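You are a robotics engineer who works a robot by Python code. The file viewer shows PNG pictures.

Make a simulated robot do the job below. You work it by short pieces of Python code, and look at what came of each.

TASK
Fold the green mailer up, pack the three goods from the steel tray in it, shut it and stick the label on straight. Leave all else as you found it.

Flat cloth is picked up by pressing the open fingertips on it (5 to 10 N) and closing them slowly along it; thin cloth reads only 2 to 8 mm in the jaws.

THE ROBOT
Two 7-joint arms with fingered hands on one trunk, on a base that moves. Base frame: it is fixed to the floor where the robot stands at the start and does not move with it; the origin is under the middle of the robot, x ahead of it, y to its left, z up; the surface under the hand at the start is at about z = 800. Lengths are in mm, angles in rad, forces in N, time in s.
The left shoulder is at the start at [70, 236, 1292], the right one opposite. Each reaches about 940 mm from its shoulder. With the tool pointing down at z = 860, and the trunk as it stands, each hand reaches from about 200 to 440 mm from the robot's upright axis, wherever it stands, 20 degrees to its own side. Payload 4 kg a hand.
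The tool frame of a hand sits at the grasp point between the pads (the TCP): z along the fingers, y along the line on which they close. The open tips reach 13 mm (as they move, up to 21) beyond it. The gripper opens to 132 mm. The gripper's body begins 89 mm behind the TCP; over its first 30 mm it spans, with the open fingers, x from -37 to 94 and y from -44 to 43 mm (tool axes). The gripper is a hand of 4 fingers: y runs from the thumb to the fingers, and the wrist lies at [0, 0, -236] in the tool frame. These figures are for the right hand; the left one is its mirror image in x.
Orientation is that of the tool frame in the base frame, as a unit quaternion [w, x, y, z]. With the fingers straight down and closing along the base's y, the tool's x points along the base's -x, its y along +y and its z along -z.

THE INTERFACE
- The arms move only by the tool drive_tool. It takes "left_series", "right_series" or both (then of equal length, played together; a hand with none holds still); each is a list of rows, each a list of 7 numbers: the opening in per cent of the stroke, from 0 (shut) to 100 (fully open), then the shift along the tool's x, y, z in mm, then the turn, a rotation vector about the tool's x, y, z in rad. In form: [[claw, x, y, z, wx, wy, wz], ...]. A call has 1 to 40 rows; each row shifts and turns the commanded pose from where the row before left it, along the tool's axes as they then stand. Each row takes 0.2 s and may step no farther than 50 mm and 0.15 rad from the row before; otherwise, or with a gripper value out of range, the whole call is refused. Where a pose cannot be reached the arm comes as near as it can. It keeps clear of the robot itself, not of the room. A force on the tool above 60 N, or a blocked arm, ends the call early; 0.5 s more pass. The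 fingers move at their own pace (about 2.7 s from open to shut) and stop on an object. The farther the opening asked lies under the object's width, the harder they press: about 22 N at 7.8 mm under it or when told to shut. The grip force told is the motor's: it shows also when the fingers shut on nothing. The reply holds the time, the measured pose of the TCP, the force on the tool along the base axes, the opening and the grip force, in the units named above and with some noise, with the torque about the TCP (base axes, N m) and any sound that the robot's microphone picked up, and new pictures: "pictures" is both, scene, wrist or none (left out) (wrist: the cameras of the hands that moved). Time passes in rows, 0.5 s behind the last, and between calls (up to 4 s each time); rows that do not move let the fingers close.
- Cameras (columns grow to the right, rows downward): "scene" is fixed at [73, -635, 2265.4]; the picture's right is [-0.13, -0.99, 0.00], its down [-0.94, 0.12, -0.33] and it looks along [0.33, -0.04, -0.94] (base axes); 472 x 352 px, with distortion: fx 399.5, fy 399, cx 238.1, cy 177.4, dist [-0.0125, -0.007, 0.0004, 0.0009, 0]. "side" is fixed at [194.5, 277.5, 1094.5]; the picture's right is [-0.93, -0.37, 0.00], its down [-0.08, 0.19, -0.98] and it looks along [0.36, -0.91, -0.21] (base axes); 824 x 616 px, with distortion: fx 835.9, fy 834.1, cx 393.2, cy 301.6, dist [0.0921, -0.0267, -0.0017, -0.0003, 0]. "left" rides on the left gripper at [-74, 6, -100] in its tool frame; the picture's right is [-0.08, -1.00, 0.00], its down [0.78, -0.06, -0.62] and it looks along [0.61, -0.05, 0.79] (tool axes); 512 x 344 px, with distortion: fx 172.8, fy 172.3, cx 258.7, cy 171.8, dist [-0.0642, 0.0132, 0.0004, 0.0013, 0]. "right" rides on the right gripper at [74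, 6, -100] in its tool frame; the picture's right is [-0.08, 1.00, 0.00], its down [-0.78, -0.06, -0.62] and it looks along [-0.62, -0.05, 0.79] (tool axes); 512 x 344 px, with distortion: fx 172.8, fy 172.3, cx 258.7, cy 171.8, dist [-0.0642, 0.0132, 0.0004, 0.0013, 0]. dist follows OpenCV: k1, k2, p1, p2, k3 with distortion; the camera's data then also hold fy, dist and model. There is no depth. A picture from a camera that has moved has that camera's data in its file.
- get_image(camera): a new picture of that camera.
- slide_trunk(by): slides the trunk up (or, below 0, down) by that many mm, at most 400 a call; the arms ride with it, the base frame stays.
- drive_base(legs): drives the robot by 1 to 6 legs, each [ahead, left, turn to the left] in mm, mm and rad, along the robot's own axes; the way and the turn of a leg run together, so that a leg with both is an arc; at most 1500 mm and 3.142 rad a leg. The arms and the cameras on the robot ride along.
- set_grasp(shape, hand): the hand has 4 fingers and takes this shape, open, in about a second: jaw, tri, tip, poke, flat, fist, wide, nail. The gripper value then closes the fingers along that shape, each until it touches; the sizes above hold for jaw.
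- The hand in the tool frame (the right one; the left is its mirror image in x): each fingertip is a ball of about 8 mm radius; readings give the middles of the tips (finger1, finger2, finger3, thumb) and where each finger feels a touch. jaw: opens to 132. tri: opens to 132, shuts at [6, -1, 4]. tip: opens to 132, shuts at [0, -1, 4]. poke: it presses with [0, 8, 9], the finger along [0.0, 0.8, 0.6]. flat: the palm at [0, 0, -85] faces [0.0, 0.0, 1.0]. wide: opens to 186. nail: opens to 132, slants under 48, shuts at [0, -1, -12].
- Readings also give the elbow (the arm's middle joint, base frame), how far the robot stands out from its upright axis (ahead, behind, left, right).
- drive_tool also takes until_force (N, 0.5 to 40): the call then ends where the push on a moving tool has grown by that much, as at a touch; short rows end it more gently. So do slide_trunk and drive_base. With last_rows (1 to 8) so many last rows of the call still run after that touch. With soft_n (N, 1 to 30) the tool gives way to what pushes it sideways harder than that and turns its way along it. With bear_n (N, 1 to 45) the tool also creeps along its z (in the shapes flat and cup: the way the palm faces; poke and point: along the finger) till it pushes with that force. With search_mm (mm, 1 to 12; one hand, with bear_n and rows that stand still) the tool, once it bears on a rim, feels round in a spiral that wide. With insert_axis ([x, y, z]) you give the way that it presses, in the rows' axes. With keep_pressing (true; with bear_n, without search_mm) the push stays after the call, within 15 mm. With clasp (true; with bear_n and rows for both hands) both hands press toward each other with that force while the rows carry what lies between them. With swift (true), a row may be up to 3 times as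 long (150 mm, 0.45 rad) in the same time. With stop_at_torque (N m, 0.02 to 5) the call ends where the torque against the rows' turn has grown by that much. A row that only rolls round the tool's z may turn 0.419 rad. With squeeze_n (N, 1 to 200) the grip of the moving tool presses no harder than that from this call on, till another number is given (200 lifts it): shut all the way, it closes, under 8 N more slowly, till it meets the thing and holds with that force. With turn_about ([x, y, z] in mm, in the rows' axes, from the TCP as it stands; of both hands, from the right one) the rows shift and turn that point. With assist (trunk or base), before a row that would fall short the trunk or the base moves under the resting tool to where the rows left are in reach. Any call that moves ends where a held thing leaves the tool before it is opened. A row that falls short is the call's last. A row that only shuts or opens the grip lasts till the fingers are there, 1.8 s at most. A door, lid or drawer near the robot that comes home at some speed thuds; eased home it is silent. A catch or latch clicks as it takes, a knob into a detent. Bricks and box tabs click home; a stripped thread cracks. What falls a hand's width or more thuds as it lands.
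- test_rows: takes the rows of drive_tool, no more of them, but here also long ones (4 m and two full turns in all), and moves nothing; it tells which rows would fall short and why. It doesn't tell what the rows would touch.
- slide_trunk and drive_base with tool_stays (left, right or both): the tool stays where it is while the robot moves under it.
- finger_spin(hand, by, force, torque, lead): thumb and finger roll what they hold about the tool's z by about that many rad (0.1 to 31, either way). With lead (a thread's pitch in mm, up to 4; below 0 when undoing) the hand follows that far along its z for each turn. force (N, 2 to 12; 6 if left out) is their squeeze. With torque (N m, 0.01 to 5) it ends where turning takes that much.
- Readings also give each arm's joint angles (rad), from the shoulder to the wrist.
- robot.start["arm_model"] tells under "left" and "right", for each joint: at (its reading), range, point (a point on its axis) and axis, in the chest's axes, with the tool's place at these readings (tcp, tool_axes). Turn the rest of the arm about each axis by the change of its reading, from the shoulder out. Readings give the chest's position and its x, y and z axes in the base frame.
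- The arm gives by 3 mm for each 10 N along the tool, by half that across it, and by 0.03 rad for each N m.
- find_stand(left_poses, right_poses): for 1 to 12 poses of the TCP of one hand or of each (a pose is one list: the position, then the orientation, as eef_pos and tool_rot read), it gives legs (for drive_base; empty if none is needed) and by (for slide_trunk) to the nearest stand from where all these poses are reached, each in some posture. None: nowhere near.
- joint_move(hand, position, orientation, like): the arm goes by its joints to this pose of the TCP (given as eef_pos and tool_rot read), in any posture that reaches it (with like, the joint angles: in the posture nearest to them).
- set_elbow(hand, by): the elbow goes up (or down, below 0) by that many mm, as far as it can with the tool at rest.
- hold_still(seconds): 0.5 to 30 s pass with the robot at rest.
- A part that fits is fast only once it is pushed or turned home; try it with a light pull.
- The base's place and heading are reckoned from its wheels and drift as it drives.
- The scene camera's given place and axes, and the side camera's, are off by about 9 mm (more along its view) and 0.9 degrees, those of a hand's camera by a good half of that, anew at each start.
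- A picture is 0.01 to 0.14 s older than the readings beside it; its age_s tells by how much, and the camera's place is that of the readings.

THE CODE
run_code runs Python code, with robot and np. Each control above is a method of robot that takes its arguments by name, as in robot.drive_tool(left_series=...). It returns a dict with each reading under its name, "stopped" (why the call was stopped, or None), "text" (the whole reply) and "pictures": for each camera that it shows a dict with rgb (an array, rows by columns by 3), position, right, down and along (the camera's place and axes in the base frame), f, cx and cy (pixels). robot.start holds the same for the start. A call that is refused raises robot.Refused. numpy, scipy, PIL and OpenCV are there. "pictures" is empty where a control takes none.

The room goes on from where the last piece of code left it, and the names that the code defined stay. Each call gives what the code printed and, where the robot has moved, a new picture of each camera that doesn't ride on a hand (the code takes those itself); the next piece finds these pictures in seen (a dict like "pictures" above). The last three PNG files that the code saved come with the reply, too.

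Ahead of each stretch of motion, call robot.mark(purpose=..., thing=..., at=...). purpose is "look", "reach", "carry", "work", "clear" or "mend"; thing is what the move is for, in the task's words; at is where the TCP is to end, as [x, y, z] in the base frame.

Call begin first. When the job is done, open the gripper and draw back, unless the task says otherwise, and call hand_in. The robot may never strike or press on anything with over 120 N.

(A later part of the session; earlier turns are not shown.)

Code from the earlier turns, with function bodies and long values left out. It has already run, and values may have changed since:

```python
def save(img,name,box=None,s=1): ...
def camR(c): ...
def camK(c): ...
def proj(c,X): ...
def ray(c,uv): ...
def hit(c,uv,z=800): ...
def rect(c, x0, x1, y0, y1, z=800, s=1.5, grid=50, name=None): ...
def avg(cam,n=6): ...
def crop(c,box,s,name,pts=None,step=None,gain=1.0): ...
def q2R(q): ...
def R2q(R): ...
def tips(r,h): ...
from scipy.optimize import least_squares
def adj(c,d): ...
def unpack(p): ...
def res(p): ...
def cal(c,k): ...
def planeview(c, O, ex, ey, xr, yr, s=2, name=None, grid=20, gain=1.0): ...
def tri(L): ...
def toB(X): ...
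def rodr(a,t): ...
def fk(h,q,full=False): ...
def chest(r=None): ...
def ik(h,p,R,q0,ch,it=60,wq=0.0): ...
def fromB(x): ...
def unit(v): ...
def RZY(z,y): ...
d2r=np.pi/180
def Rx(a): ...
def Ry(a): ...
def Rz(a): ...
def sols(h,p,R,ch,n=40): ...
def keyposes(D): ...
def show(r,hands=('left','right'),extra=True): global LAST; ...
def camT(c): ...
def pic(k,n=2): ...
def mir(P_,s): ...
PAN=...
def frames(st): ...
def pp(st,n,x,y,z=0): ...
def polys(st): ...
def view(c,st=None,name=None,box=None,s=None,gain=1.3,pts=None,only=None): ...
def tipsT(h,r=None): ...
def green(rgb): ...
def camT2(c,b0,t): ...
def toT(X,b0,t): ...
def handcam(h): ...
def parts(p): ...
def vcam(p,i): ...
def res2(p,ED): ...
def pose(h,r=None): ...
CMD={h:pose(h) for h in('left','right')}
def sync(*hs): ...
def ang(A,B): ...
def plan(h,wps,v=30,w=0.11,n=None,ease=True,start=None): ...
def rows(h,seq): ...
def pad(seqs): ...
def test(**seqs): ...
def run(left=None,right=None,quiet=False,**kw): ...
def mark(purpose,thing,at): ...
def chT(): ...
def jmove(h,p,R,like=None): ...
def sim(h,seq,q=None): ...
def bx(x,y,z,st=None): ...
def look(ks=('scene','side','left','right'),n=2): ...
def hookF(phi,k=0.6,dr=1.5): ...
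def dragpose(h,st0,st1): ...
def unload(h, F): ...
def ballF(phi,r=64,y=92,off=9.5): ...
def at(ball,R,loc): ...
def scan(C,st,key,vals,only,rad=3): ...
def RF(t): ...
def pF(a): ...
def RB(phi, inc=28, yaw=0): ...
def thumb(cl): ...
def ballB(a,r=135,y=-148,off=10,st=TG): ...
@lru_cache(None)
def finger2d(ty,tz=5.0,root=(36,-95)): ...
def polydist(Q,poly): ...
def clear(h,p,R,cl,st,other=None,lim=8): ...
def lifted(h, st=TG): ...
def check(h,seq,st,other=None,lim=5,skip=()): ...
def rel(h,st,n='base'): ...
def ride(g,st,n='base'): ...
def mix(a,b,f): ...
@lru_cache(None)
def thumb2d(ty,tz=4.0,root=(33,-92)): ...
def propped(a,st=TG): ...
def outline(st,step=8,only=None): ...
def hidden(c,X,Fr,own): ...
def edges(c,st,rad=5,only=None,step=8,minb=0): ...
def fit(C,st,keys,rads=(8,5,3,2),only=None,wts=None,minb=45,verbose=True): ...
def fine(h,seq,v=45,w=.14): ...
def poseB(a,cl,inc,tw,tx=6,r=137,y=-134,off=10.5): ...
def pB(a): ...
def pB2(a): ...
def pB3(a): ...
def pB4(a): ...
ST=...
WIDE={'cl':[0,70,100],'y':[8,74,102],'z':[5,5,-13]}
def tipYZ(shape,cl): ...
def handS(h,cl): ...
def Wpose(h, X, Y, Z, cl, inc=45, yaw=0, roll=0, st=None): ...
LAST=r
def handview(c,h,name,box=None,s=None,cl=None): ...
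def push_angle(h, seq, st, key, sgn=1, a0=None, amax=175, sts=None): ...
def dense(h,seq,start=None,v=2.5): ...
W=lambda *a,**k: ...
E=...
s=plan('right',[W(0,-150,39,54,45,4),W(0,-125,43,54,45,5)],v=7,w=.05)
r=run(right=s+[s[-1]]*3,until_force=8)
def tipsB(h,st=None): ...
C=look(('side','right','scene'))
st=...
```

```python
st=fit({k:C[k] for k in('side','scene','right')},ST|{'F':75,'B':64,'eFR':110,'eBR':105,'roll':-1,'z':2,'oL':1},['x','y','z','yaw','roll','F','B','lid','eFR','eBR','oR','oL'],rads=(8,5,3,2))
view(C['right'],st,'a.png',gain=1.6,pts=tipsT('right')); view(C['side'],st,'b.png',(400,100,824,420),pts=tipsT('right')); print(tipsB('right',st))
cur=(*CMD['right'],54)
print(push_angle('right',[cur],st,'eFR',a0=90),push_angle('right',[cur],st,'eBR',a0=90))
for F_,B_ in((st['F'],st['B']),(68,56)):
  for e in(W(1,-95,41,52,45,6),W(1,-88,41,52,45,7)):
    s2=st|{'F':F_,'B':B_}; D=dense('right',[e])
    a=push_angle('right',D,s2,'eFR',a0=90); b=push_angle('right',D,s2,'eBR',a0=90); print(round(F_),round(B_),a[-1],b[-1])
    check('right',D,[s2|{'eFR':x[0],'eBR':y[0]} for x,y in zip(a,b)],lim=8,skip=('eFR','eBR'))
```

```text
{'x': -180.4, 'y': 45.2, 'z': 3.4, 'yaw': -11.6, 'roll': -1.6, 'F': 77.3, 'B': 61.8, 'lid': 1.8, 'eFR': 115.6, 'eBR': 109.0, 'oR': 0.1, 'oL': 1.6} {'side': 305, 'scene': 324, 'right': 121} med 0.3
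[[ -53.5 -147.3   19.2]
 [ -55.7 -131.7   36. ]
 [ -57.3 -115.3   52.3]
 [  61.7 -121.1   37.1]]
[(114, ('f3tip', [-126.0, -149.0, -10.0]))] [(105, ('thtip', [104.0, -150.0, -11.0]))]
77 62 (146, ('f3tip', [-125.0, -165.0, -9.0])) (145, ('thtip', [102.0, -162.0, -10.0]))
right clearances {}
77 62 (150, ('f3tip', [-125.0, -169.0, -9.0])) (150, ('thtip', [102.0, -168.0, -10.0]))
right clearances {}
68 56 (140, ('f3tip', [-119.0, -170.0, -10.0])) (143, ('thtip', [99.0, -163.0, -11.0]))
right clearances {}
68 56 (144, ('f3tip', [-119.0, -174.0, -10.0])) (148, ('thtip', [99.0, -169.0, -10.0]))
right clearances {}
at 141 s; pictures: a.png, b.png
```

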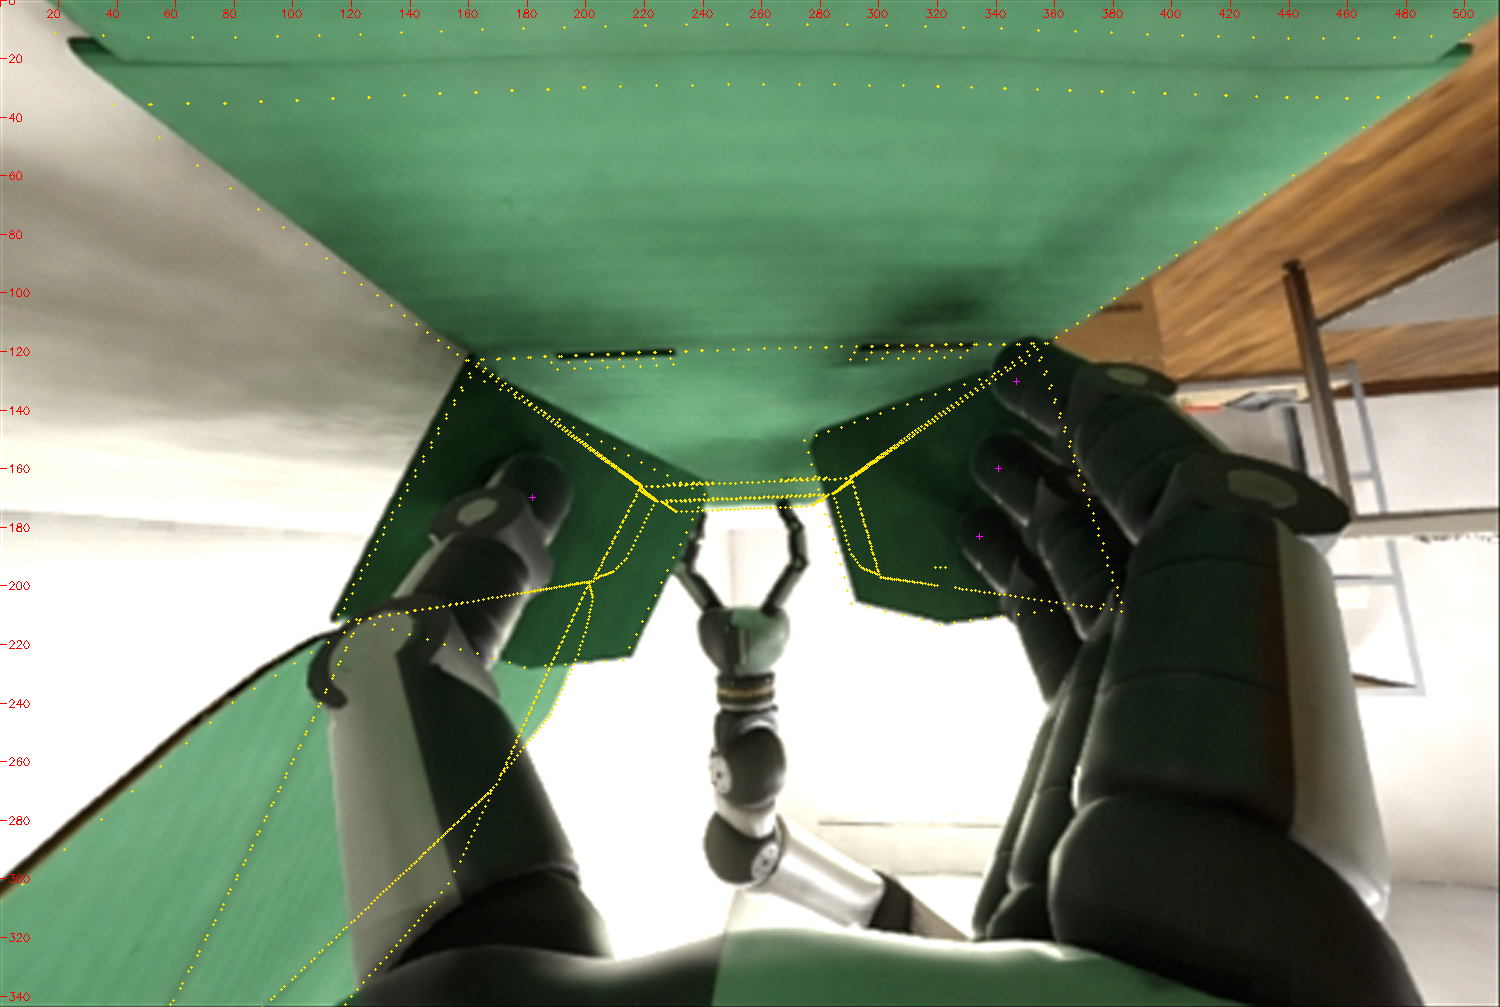

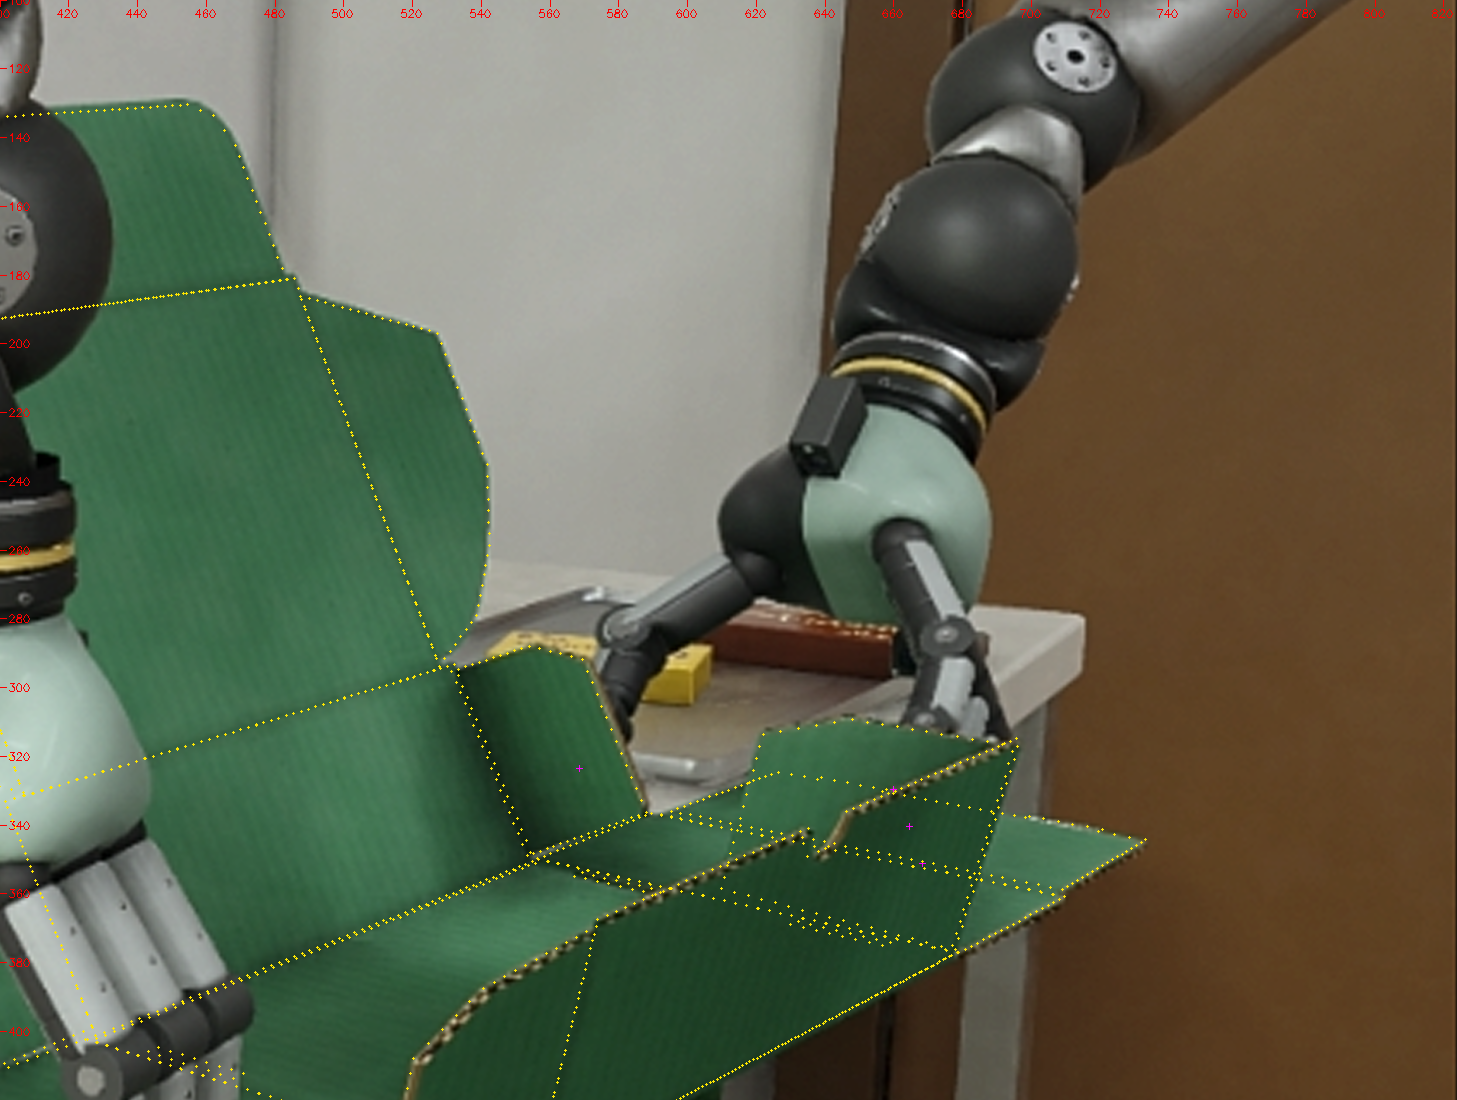

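```python
ST.update(x=-180.4,y=45.2,yaw=-11.6)
mark('work','the right ears of the green mailer',W(0,-94,40,54,45,6)[0])
s=plan('right',[W(0,-94,40,54,45,6)],v=7,w=.05)
r=run(right=s+[s[-1]]*3,until_force=8)
C=look(('side','right','scene'))
st=fit({k:C[k] for k in('side','scene','right')},st|{'F':72,'B':57,'eFR':143,'eBR':143},['x','y','z','yaw','roll','F','B','lid','eFR','eBR','oR','oL'],rads=(10,8,5,3,2))
view(C['right'],st,'a.png',gain=1.6,pts=tipsT('right')); view(C['side'],st,'b.png',(400,100,824,420),pts=tipsT('right')); print(tipsB('right',st))
```

```text
t 143.0 stopped: None
right B [-201.4  -51.4   43.6] z [ 0.08  0.7  -0.71] y [-0.99  0.1  -0.  ] F [-0.4 -1.2  0.6] open 98.7 grip 0.2 q [0.709, 0.976, -1.503, 1.965, -0.482, -0.101, -0.899]
  > left_still pressing with: 35
  > left_touch: [[-23.1, 43.0, 14.0], [0.5, 45.8, 13.8], [23.7, 48.2, 14.3], [-0.1, -47.3, 13.0]]
  > right_touch: [-, -, [-28.1, 61.1, 14.0], [-6.1, -65.7, 13.2]]
   err right [-0.8 -1.4  0.4] 0.008
{'x': -179.7, 'y': 44.9, 'z': -0.2, 'yaw': -11.5, 'roll': -0.1, 'F': 71.1, 'B': 59.2, 'lid': 1.4, 'eFR': 146.0, 'eBR': 145.0, 'oR': 0.1, 'oL': 0.1} {'side': 354, 'scene': 238, 'right': 189} med 0.29
[[ -58.1 -117.    23.7]
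 [ -60.5 -100.9   40. ]
 [ -61.   -84.8   55.9]
 [  56.9  -89.7   41. ]]
at 143 s; pictures: scene, side, a.png, b.png
```

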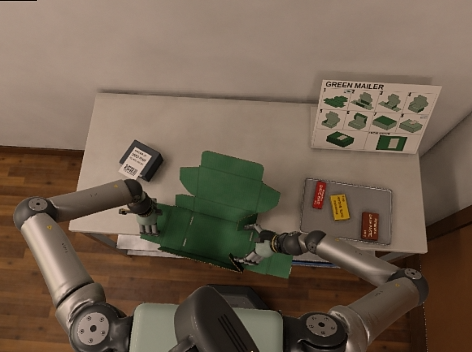

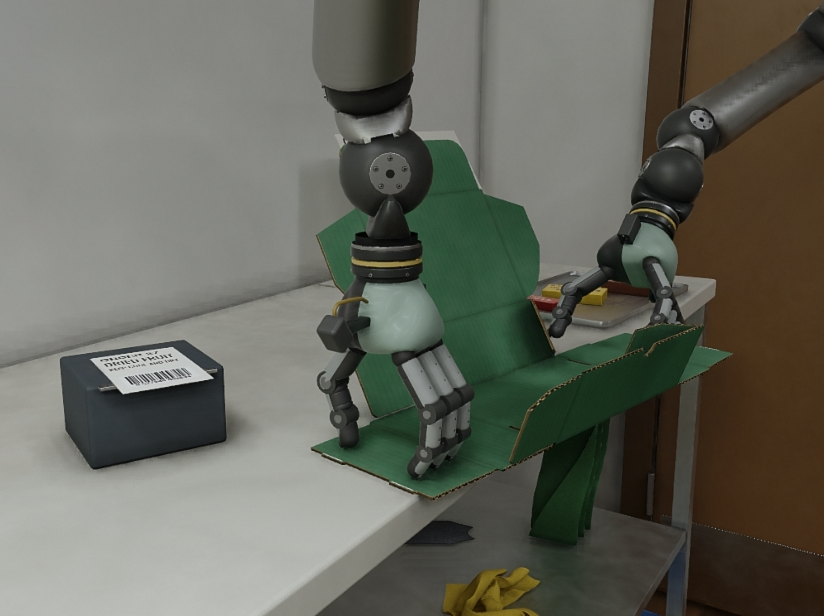

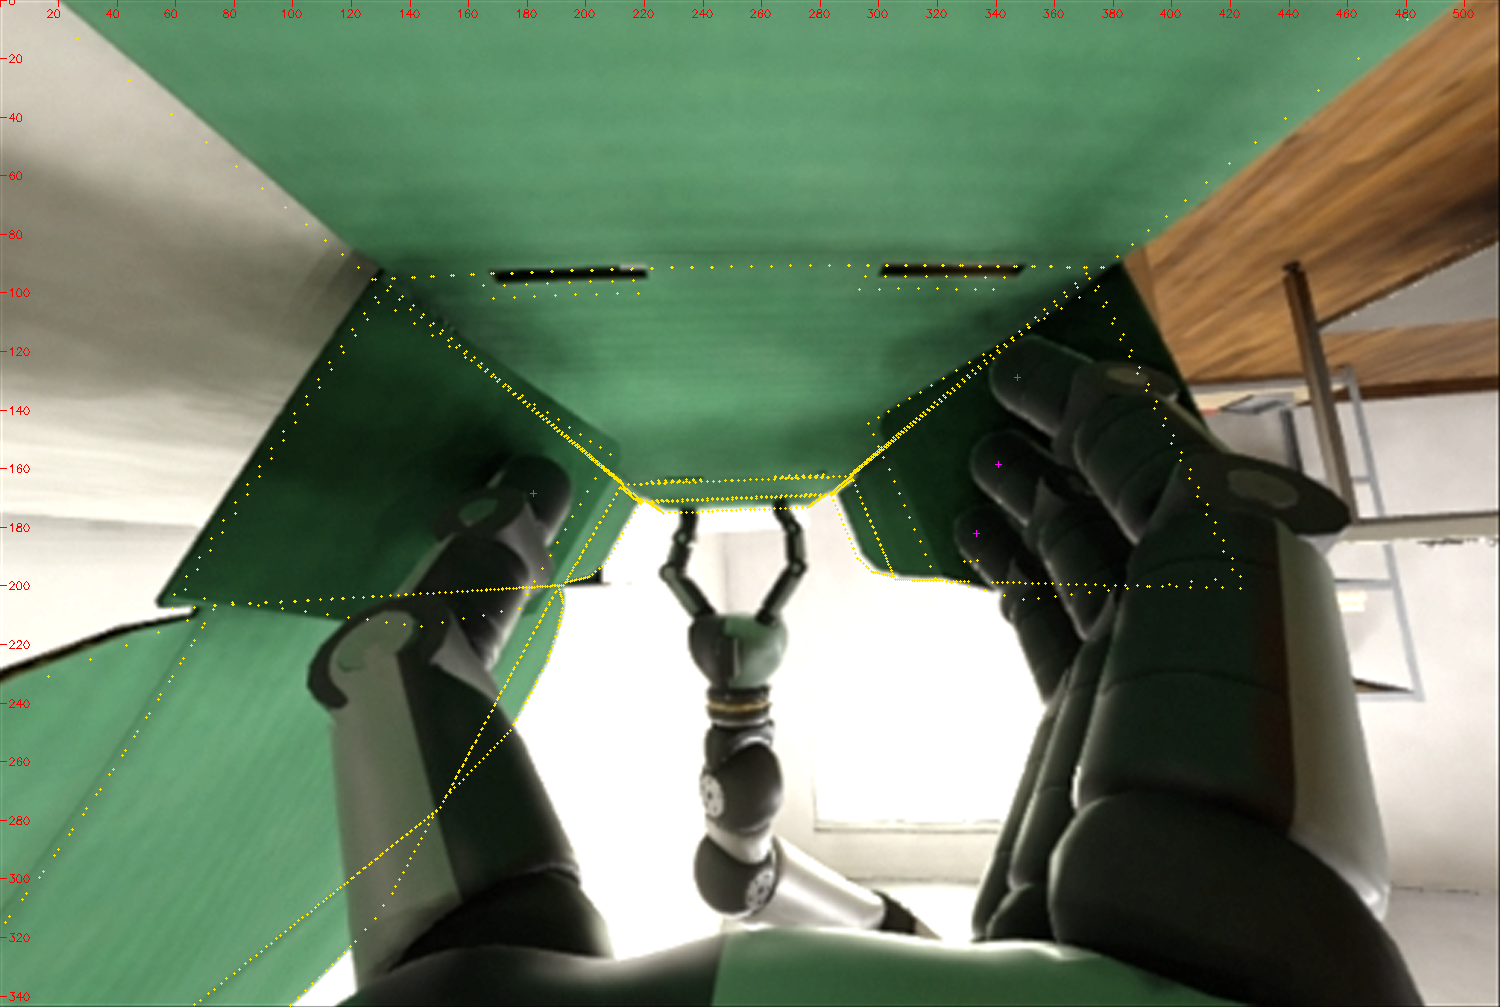

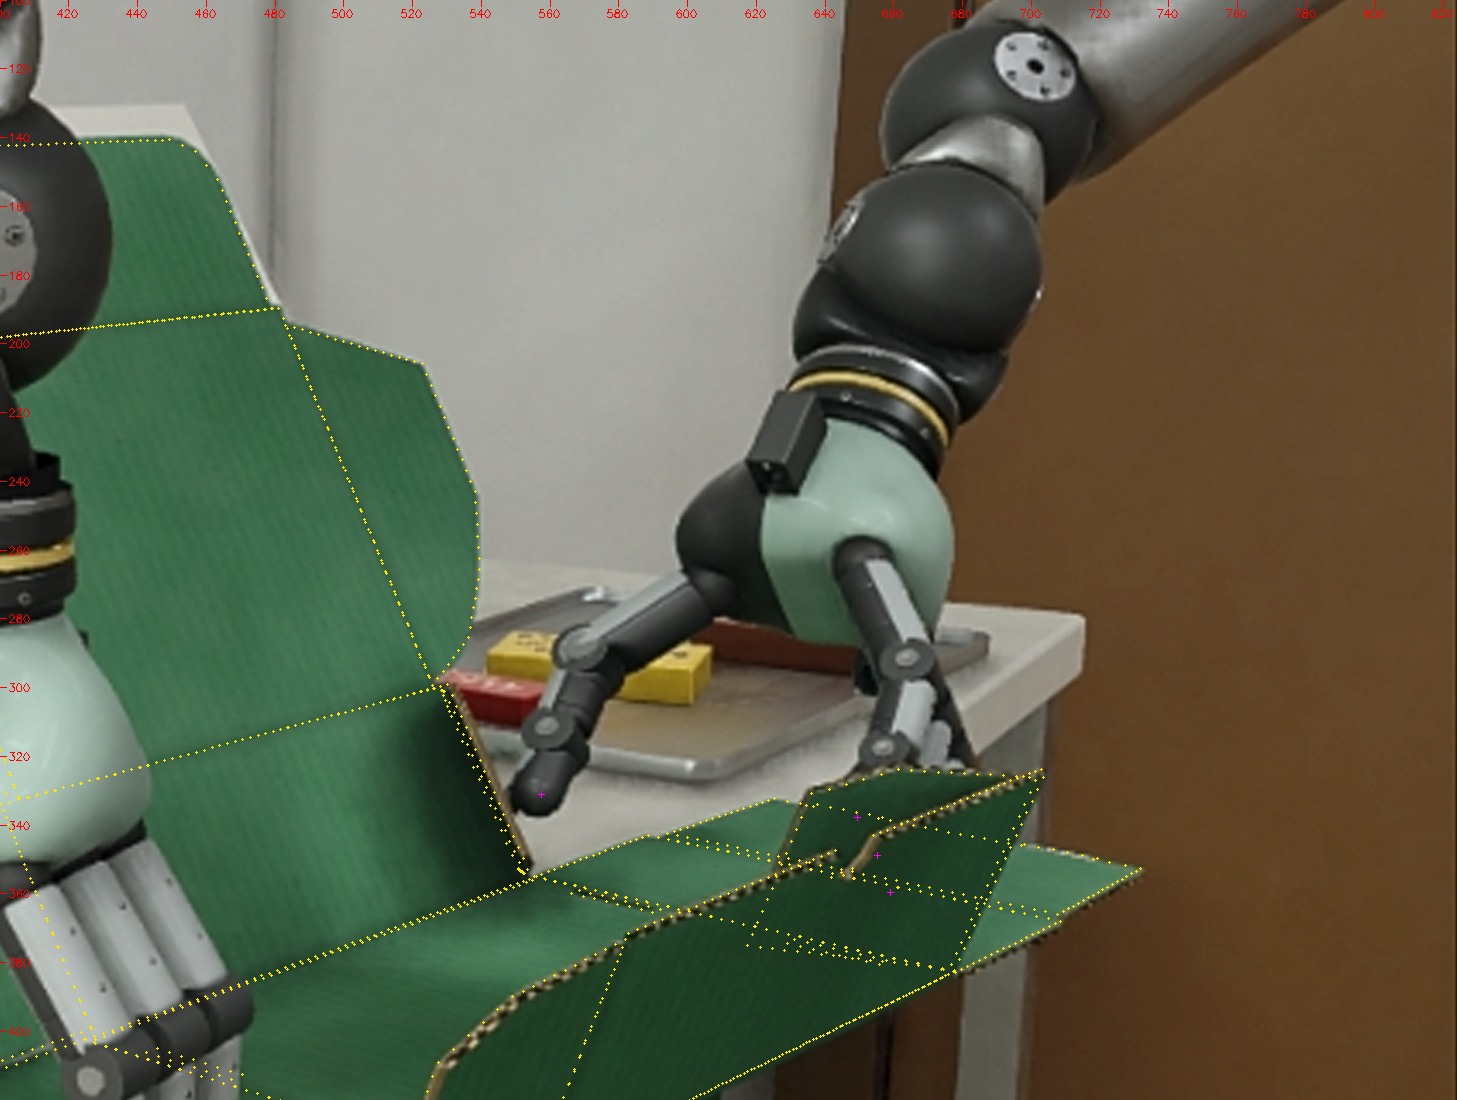

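```python
ST.update(x=-179.8,y=45.0,yaw=-11.5,eFR=88,eBR=88,F=74,B=65)
mark('reach','the front and back walls of the green mailer',W(0,-110,30,100,45,0)[0])
s=plan('right',[W(0,-138,39,54,45,4)+(12,),W(-4,-155,35,80,45,0)+(5,),W(-11,-152,31,100,45,-5)+(3,)],v=7,w=.05)
check('right',s[4:],ST,lim=8); print(len(s))
r=run(right=s+[s[-1]]*2)
print(r['right_fingertips'],r.get('right_touch'))
C=look(('side','right','scene'))
st=fit({k:C[k] for k in('side','scene','right')},ST,['x','y','z','yaw','roll','F','B','lid','eFR','eBR','oR'],rads=(10,8,5,3,2))
view(C['right'],st,'a.png',gain=1.6,pts=tipsT('right')); view(C['side'],st,'b.png',(400,100,824,420),pts=tipsT('right')); print(tipsB('right',st))
```

```text
right clearances {'f3tip-eFR': (-4.6, 0), 'f3d-eFR': (-0.6, 0), 'thtip-eBR': (2.7, 0), 'thd-eBR': (7.3, 0)}
16
t 147.8 stopped: None
right B [-218.8  -94.1   22.4] z [ 0.2   0.68 -0.71] y [-0.96  0.28  0.  ] F [ 0.3 -1.1  0.2] open 185.1 grip 0.1 q [0.557, 1.094, -1.506, 2.007, -0.267, -0.141, -0.916]
  > left_still pressing with: 35
  > left_touch: [[-22.6, 43.3, 13.4], [-0.4, 45.2, 14.6], [22.3, 47.9, 14.1], [-0.9, -47.1, 12.8]]
  > right_touch: [-, -, [-28.5, 91.4, -7.7], -]
   err right [ 0.5 -1.1  0.3] 0.004
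[[23.0, 100.8, -11.1], [-0.1, 101.6, -11.9], [-22.5, 97.0, -7.7], [0.0, -101.7, -15.7]] [None, None, [-28.5, 91.4, -7.7], None]
{'x': -180.7, 'y': 44.8, 'z': -0.0, 'yaw': -11.7, 'roll': -0.0, 'F': 67.3, 'B': 57.5, 'lid': 0.6, 'eFR': 76.0, 'eBR': 72.7, 'oR': 0.2} {'side': 322, 'scene': 263, 'right': 181} med 0.24
[[-111.6 -159.6   14.3]
 [-111.  -143.8   31.2]
 [-104.9 -125.5   44.1]
 [  91.4 -163.1   33.1]]
at 148 s; pictures: scene, side, a.png, b.png
```

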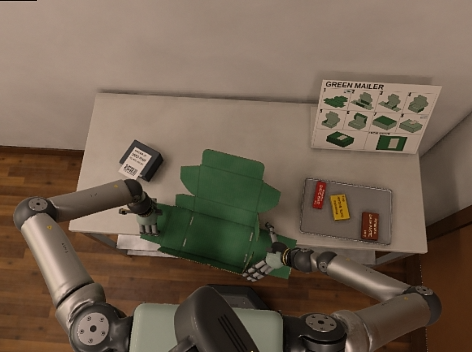

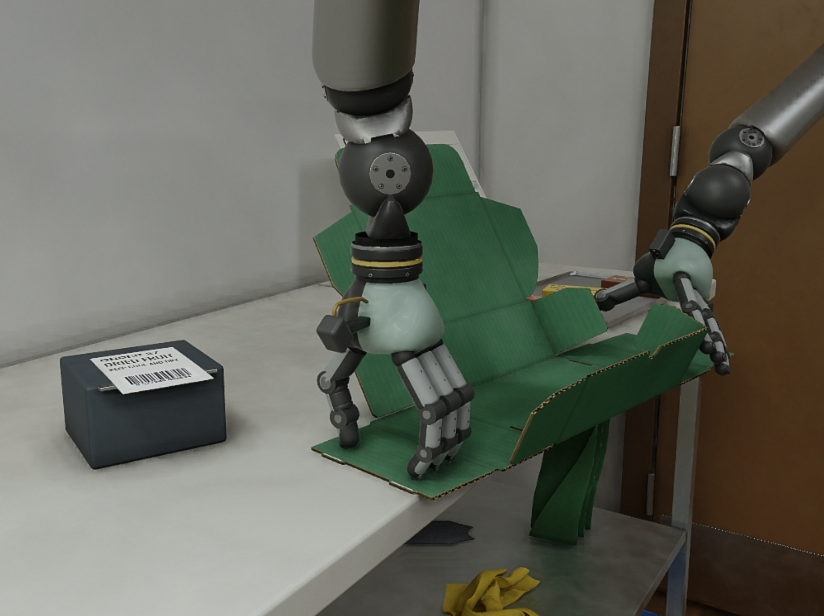

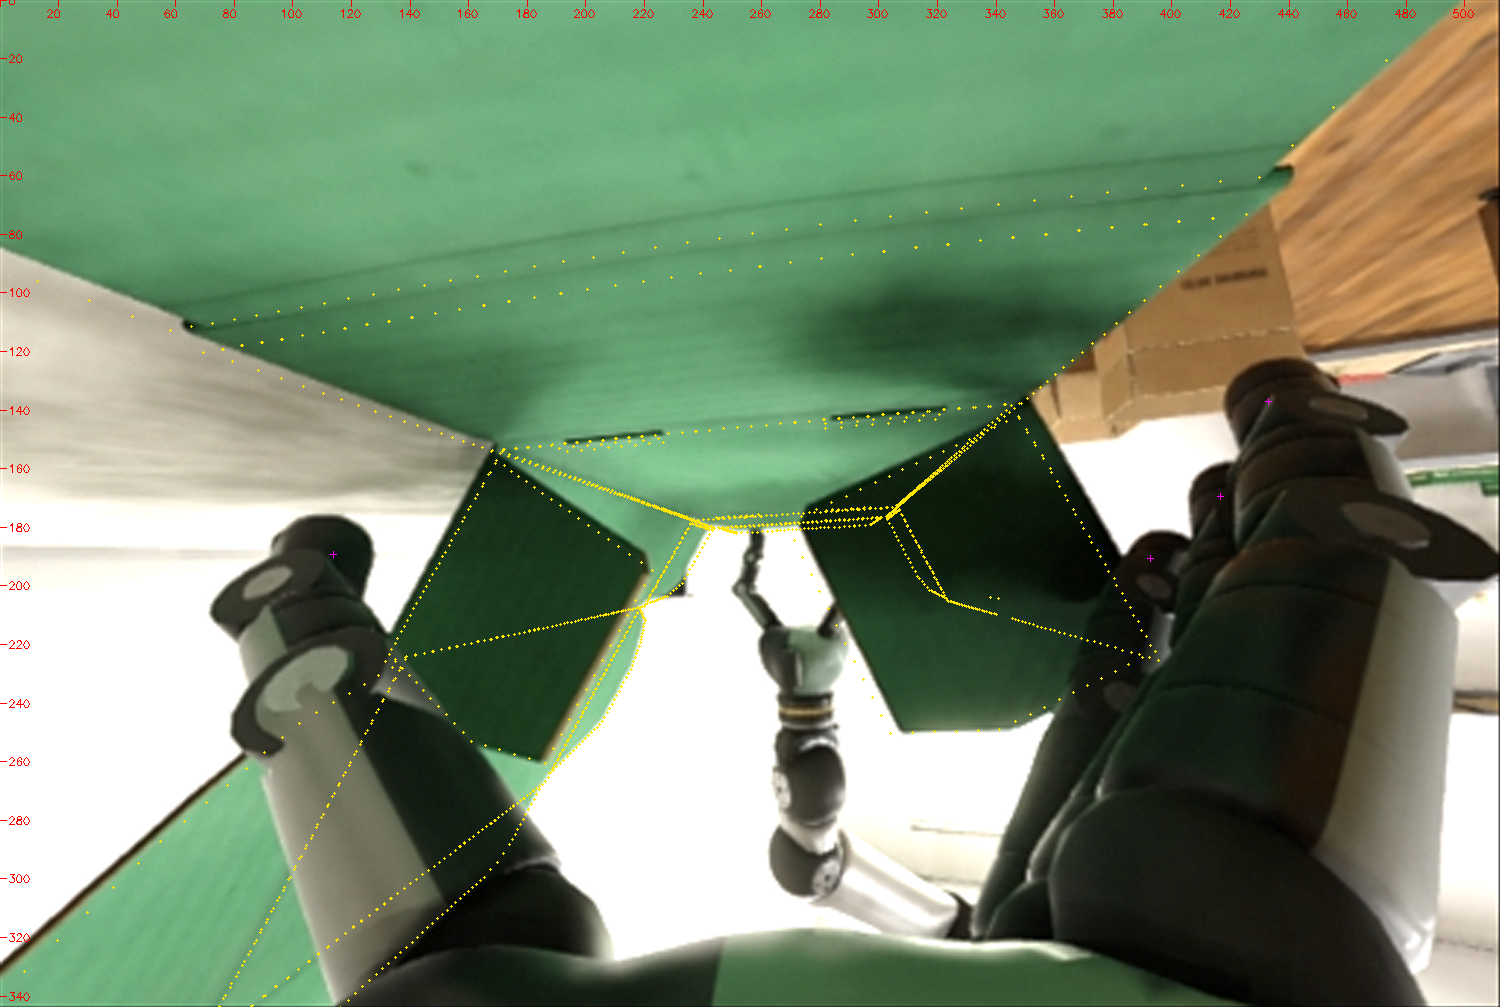

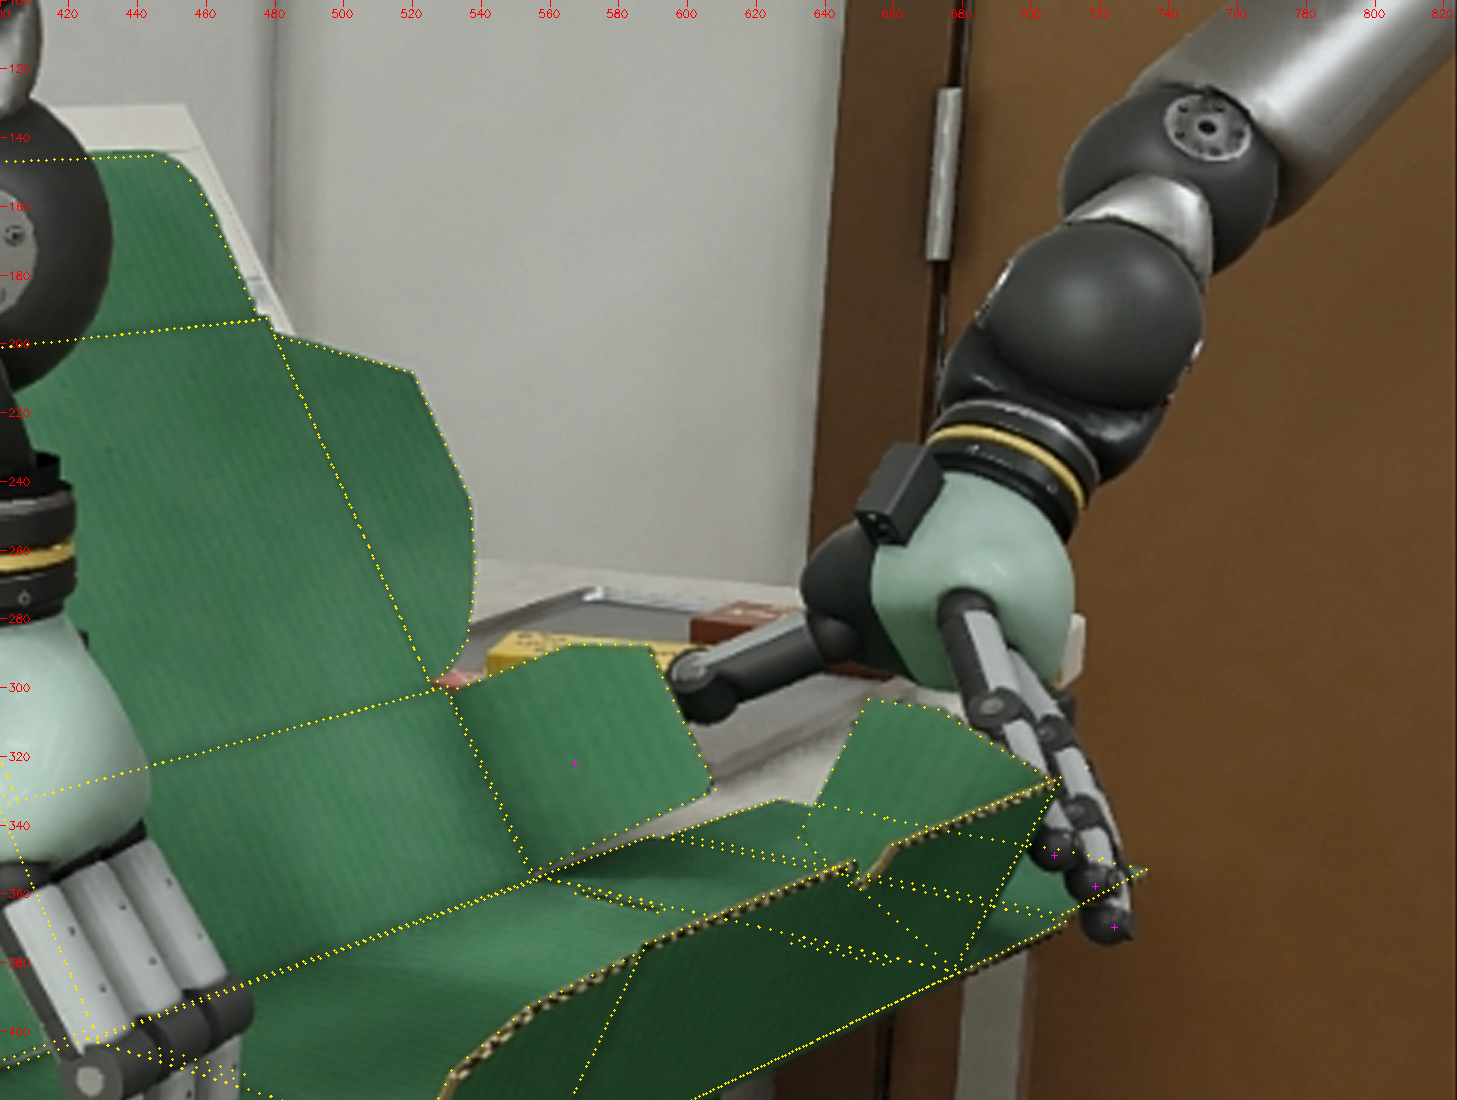

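```python
ST.update({k:st[k] for k in('x','y','yaw','F','B','eFR','eBR')}); ST['lid']=1
from scipy.optimize import minimize
def gaps(W_,rad,s,keys):
    Fr=frames(s); out=[]
    for k in keys:
        Rn,t=Fr[k]; L=(W_-t)@Rn; out.append(np.hypot(polydist(L,PAN[k][3]),L[:,2]+1)-1-rad)
    return np.array(out)
def quasi(h,seq,st,vars_,K,keys,rest=None,lims=None):
    # soft hinges pushed by the hand: least spring energy without overlap, step by step
    s=dict(st); x=np.array([s.get(v,0) for v in vars_],float); x0=x.copy() if rest is None else np.array(rest,float); K=np.array(K,float); out=[]
    for p,R,cl in seq:
        nm,Q,rad=handS(h,cl); W_=p+Q@R.T
        def res(x_):
            s.update(zip(vars_,x_)); g=gaps(W_,rad,s,keys).ravel()
            return np.r_[np.sqrt(K)*(x_-x0)*.05,np.minimum(g,0)*3,(x_-x)*.05]
        x=least_squares(res,x,max_nfev=25,bounds=lims or (-np.inf,np.inf)).x; s.update(zip(vars_,x)); g=gaps(W_,rad,s,keys)
        out.append((dict(s),sorted({nm[j]+'-'+keys[i] for i,j in zip(*np.where(g<.3))}),g.min()))
    return out
WIDE.update(cl=[0,54,70,85,100],y=[8,58.4,73,87,101],z=[5,5,4,-2,-13])
Qs=[W(-19,-150,31,100,45,-6),W(-19,-132,31,100,45,-7),W(14,-134,27,100,45,-7,roll=-3),W(15,-112,26,100,45,3,roll=-4),W(6,-110,32,90,45,3,roll=-3),W(0,-110,34,85,45,3,roll=-2)]
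for q in Qs:
    nm,Q,rad=handS('right',q[2]); R_,t_=frames(ST)['base']; P_=(q[0]+Q@q[1].T-t_)@R_
    print({n:P_[i].round(0).tolist() for i,n in enumerate(nm) if 'tip' in n})
D=dense('right',Qs,v=2)
o=quasi('right',D,ST,['F','B','eFR','eBR'],[3.3,3.3,1,1],['F','B','eFR','eBR','dR'])
for i in list(range(0,len(o),4))+[len(o)-1]: print(i,{k:round(o[i][0][k]) for k in('F','B','eFR','eBR')},o[i][1],round(o[i][2],1))
```

```text
{'f1tip': [-122.0, -155.0, 14.0], 'f2tip': [-120.0, -139.0, 31.0], 'f3tip': [-119.0, -123.0, 47.0], 'thtip': [82.0, -161.0, 31.0]}
{'f1tip': [-122.0, -135.0, 14.0], 'f2tip': [-120.0, -119.0, 31.0], 'f3tip': [-118.0, -103.0, 47.0], 'thtip': [82.0, -145.0, 31.0]}
{'f1tip': [-88.0, -141.0, 7.0], 'f2tip': [-88.0, -125.0, 23.0], 'f3tip': [-87.0, -109.0, 39.0], 'thtip': [116.0, -143.0, 31.0]}
{'f1tip': [-84.0, -138.0, 4.0], 'f2tip': [-86.0, -122.0, 21.0], 'f3tip': [-89.0, -106.0, 37.0], 'thtip': [116.0, -102.0, 31.0]}
{'f1tip': [-84.0, -134.0, 12.0], 'f2tip': [-86.0, -118.0, 28.0], 'f3tip': [-88.0, -102.0, 44.0], 'thtip': [98.0, -102.0, 36.0]}
{'f1tip': [-86.0, -133.0, 15.0], 'f2tip': [-88.0, -116.0, 31.0], 'f3tip': [-89.0, -100.0, 48.0], 'thtip': [88.0, -104.0, 37.0]}
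0 {'F': 67, 'B': 57, 'eFR': 76, 'eBR': 73} [] 5.0
4 {'F': 67, 'B': 57, 'eFR': 76, 'eBR': 73} [] 8.2
8 {'F': 67, 'B': 57, 'eFR': 76, 'eBR': 73} [] 4.1
12 {'F': 71, 'B': 57, 'eFR': 76, 'eBR': 73} ['f3m-F', 'f3m-eFR'] -0.0
16 {'F': 75, 'B': 57, 'eFR': 76, 'eBR': 73} ['f3m-F', 'f3m-eFR'] -0.0
20 {'F': 80, 'B': 57, 'eFR': 76, 'eBR': 73} ['f3m-F', 'f3m-eFR'] -0.0
24 {'F': 85, 'B': 57, 'eFR': 76, 'eBR': 73} ['f3m-F', 'f3m-eFR'] -0.0
28 {'F': 90, 'B': 57, 'eFR': 76, 'eBR': 73} ['f3m-F', 'f3m-eFR'] -0.0
32 {'F': 94, 'B': 57, 'eFR': 76, 'eBR': 73} ['f3m-F', 'f3m-eFR'] -0.0
36 {'F': 97, 'B': 57, 'eFR': 76, 'eBR': 73} ['f3m-F', 'f3m-eFR'] -0.0
40 {'F': 99, 'B': 75, 'eFR': 76, 'eBR': 73} ['f3m-F', 'f3m-eFR', 'thm-B', 'thm-eBR'] -0.0
44 {'F': 99, 'B': 84, 'eFR': 76, 'eBR': 73} ['f3m-F', 'f3m-eFR', 'thm-B', 'thm-eBR'] -0.0
48 {'F': 99, 'B': 91, 'eFR': 76, 'eBR': 73} ['f3m-F', 'f3m-eFR', 'thm-B', 'thm-eBR'] -0.0
52 {'F': 98, 'B': 100, 'eFR': 76, 'eBR': 73} ['f3m-F', 'f3m-eFR', 'thm-B', 'thm-eBR'] -0.0
53 {'F': 98, 'B': 101, 'eFR': 76, 'eBR': 73} ['f3m-F', 'f3m-eFR', 'palm-dR', 'thm-B', 'thm-eBR'] -1.0
at 148 s; pictures: none, as the robot has not moved
```

```python
def Wp2(h,A,By,Bz,cl,inc=43,st=None):
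    # A: top finger's tip in box coords; thumb tip at box y=By, z=Bz, behind the back wall
    st=st or ST; sx=1 if h=='right' else -1; fy,fz=tipYZ('wide',cl)
    a=np.array([-23*sx,fy,fz]); b=np.array([0,-fy-2,fz-2]); L=np.linalg.norm(a-b); A=np.array(A,float)
    B=np.array([A[0]+np.sqrt(L*L-(By-A[1])**2-(Bz-A[2])**2),By,Bz])
    def fr(u,z): u=unit(u); z=unit(z-u*(z@u)); return np.c_[u,z,np.cross(u,z)]
    Rl=fr(B-A,np.array([0,sx*np.cos(inc*d2r),-np.sin(inc*d2r)]))@fr(b-a,np.array([0,0,1.])).T
    R_,t_=frames(st)['base']; return (R_@(A-Rl@a)+t_,R_@Rl,cl)
def tipsOf(h,q,st=None):
    nm,Q,rad=handS(h,q[2]); R_,t_=frames(st or ST)['base']; P_=(q[0]+Q@q[1].T-t_)@R_
    return {n:P_[i].round(0).tolist() for i,n in enumerate(nm) if 'tip' in n or n=='cam'}
Qs=[Wp2('right',(-121,-127,47),-152,31,100),Wp2('right',(-121,-108,46),-138,26,100),Wp2('right',(-91,-108,45),-134,20,100),Wp2('right',(-91,-108,45),-109,20,100),Wp2('right',(-90,-108,45),-108,32,91),Wp2('right',(-89,-108,45),-108,42,86)]
for q in Qs: print(tipsOf('right',q))
D=dense('right',Qs,v=2)
o=quasi('right',D,ST,['F','B','eFR','eBR'],[3.3,3.3,1,1],['F','B','eFR','eBR','dR'])
for i in list(range(0,len(o),4))+[len(o)-1]: print(i,{k:round(o[i][0][k]) for k in('F','B','eFR','eBR')},o[i][1],round(o[i][2],1))
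check('right',D,[x[0] for x in o],lim=12,skip=('-F','-B','-eFR','-eBR'))
```

```text
{'f1tip': [-122.0, -158.0, 13.0], 'f2tip': [-122.0, -143.0, 30.0], 'f3tip': [-121.0, -127.0, 47.0], 'thtip': [82.0, -151.0, 30.0], 'cam': [-31.0, -249.0, 55.0]}
{'f1tip': [-124.0, -139.0, 13.0], 'f2tip': [-122.0, -124.0, 29.0], 'f3tip': [-121.0, -108.0, 46.0], 'thtip': [81.0, -137.0, 25.0], 'cam': [-33.0, -232.0, 52.0]}
{'f1tip': [-94.0, -139.0, 11.0], 'f2tip': [-92.0, -124.0, 28.0], 'f3tip': [-91.0, -108.0, 45.0], 'thtip': [111.0, -133.0, 19.0], 'cam': [-1.0, -230.0, 49.0]}
{'f1tip': [-90.0, -139.0, 11.0], 'f2tip': [-91.0, -124.0, 28.0], 'f3tip': [-91.0, -108.0, 45.0], 'thtip': [113.0, -108.0, 19.0], 'cam': [13.0, -219.0, 47.0]}
{'f1tip': [-87.0, -139.0, 11.0], 'f2tip': [-88.0, -124.0, 28.0], 'f3tip': [-90.0, -108.0, 45.0], 'thtip': [98.0, -107.0, 31.0], 'cam': [7.0, -223.0, 58.0]}
{'f1tip': [-84.0, -139.0, 11.0], 'f2tip': [-86.0, -124.0, 28.0], 'f3tip': [-89.0, -108.0, 45.0], 'thtip': [90.0, -107.0, 41.0], 'cam': [3.0, -226.0, 66.0]}
0 {'F': 67, 'B': 57, 'eFR': 76, 'eBR': 73} [] 5.5
4 {'F': 67, 'B': 57, 'eFR': 76, 'eBR': 73} [] 10.8
8 {'F': 67, 'B': 57, 'eFR': 76, 'eBR': 73} [] 9.1
12 {'F': 67, 'B': 57, 'eFR': 76, 'eBR': 73} [] 4.1
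16 {'F': 70, 'B': 57, 'eFR': 76, 'eBR': 73} ['f3m-F', 'f3m-eFR'] -0.0
20 {'F': 76, 'B': 57, 'eFR': 76, 'eBR': 73} ['f3m-F', 'f3m-eFR'] -0.0
24 {'F': 83, 'B': 57, 'eFR': 76, 'eBR': 73} ['f3m-F', 'f3m-eFR'] -0.0
28 {'F': 90, 'B': 57, 'eFR': 76, 'eBR': 73} ['f3m-F', 'f3m-eFR'] -0.0
32 {'F': 93, 'B': 57, 'eFR': 76, 'eBR': 73} ['f3m-F', 'f3m-eFR'] -0.0
36 {'F': 95, 'B': 71, 'eFR': 76, 'eBR': 73} ['f3m-F', 'f3m-eFR', 'thm-B', 'thm-eBR'] -0.0
40 {'F': 93, 'B': 82, 'eFR': 76, 'eBR': 73} ['f3m-F', 'f3m-eFR', 'thm-B', 'thm-eBR'] -0.0
44 {'F': 92, 'B': 91, 'eFR': 76, 'eBR': 73} ['f3m-F', 'f3m-eFR', 'thm-B', 'thm-eBR'] -0.0
48 {'F': 92, 'B': 97, 'eFR': 76, 'eBR': 73} ['f3m-F', 'f3m-eFR', 'thm-B', 'thm-eBR'] -0.0
48 {'F': 92, 'B': 97, 'eFR': 76, 'eBR': 73} ['f3m-F', 'f3m-eFR', 'thm-B', 'thm-eBR'] -0.0
right clearances {'f1tip-oR': (4.3, 48), 'thp-dR': (5.4, 48), 'thm-dR': (6.5, 48), 'cam-iR': (7.0, 36), 'f1d-oR': (7.9, 47)}
at 148 s; pictures: none, as the robot has not moved
```

```python
Qs=[Wp2('right',(-120,-126,47),-152,30,100)+(8,),Wp2('right',(-120,-110,46),-138,26,100)+(8,),Wp2('right',(-93,-110,45),-134,20,100)+(8,),Wp2('right',(-93,-110,45),-111,21,100)+(6,),Wp2('right',(-102,-110,44),-110,36,100)+(5,)]
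s=plan('right',Qs,v=8,w=.035); print(len(s))
if test(right=s):
    r=run(right=s+[s[-1]]*3,until_force=8)
    print(r['right_fingertips'],r.get('right_touch'))
    C=look(('side','right','scene'))
    st=fit({k:C[k] for k in('side','scene','right')},ST|{'F':83,'B':80},['x','y','z','yaw','roll','F','B','lid','eFR','eBR','oR'],rads=(14,10,8,5,3,2))
    view(C['right'],st,'a.png',gain=1.6,pts=tipsT('right')); view(C['side'],st,'b.png',(400,100,824,420),pts=tipsT('right')); print(tipsB('right',st))
```

```text
15
15 rows: every row is in reach
t 149.7 stopped: stopped in row 6 (right hand): the force on the tool changed by as much as was asked; the commanded pose now lies on the row's line, as far along as the tool got
right B [-227.7  -75.3   18.6] z [ 0.16  0.71 -0.68] y [-0.97  0.24  0.02] F [ 0.  -1.2 -0.8] open 185.1 grip 0.1 q [0.574, 1.052, -1.534, 1.977, -0.276, -0.101, -0.93]
  > left_still pressing with: 35
  > left_touch: [[-23.6, 43.4, 13.8], [-0.3, 46.0, 13.9], [22.3, 47.4, 13.7], [-0.4, -48.1, 13.1]]
  > right_touch: [-, -, [-28.4, 81.2, -21.8], -]
  > stopped in row 6 (right hand): the force on the tool changed by as much as was asked; the commanded pose now lies on the row's line, as far along as the tool got
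   err right [-25.2 -14.6  -3.4] 0.131
[[23.0, 100.8, -11.1], [-0.1, 101.6, -11.9], [-23.5, 101.1, -11.1], [0.0, -101.7, -15.7]] [None, None, [-28.4, 81.2, -21.8], None]
{'x': -180.9, 'y': 45.4, 'z': 0.3, 'yaw': -11.7, 'roll': -0.0, 'F': 69.1, 'B': 57.7, 'lid': 0.3, 'eFR': 77.1, 'eBR': 72.8, 'oR': 0.1} {'side': 309, 'scene': 272, 'right': 138} med 0.22
[[-123.  -148.1   11.2]
 [-122.9 -132.8   28.6]
 [-121.5 -116.3   45.1]
 [  80.2 -142.5   26.9]]
at 150 s; pictures: scene, side, a.png, b.png
```

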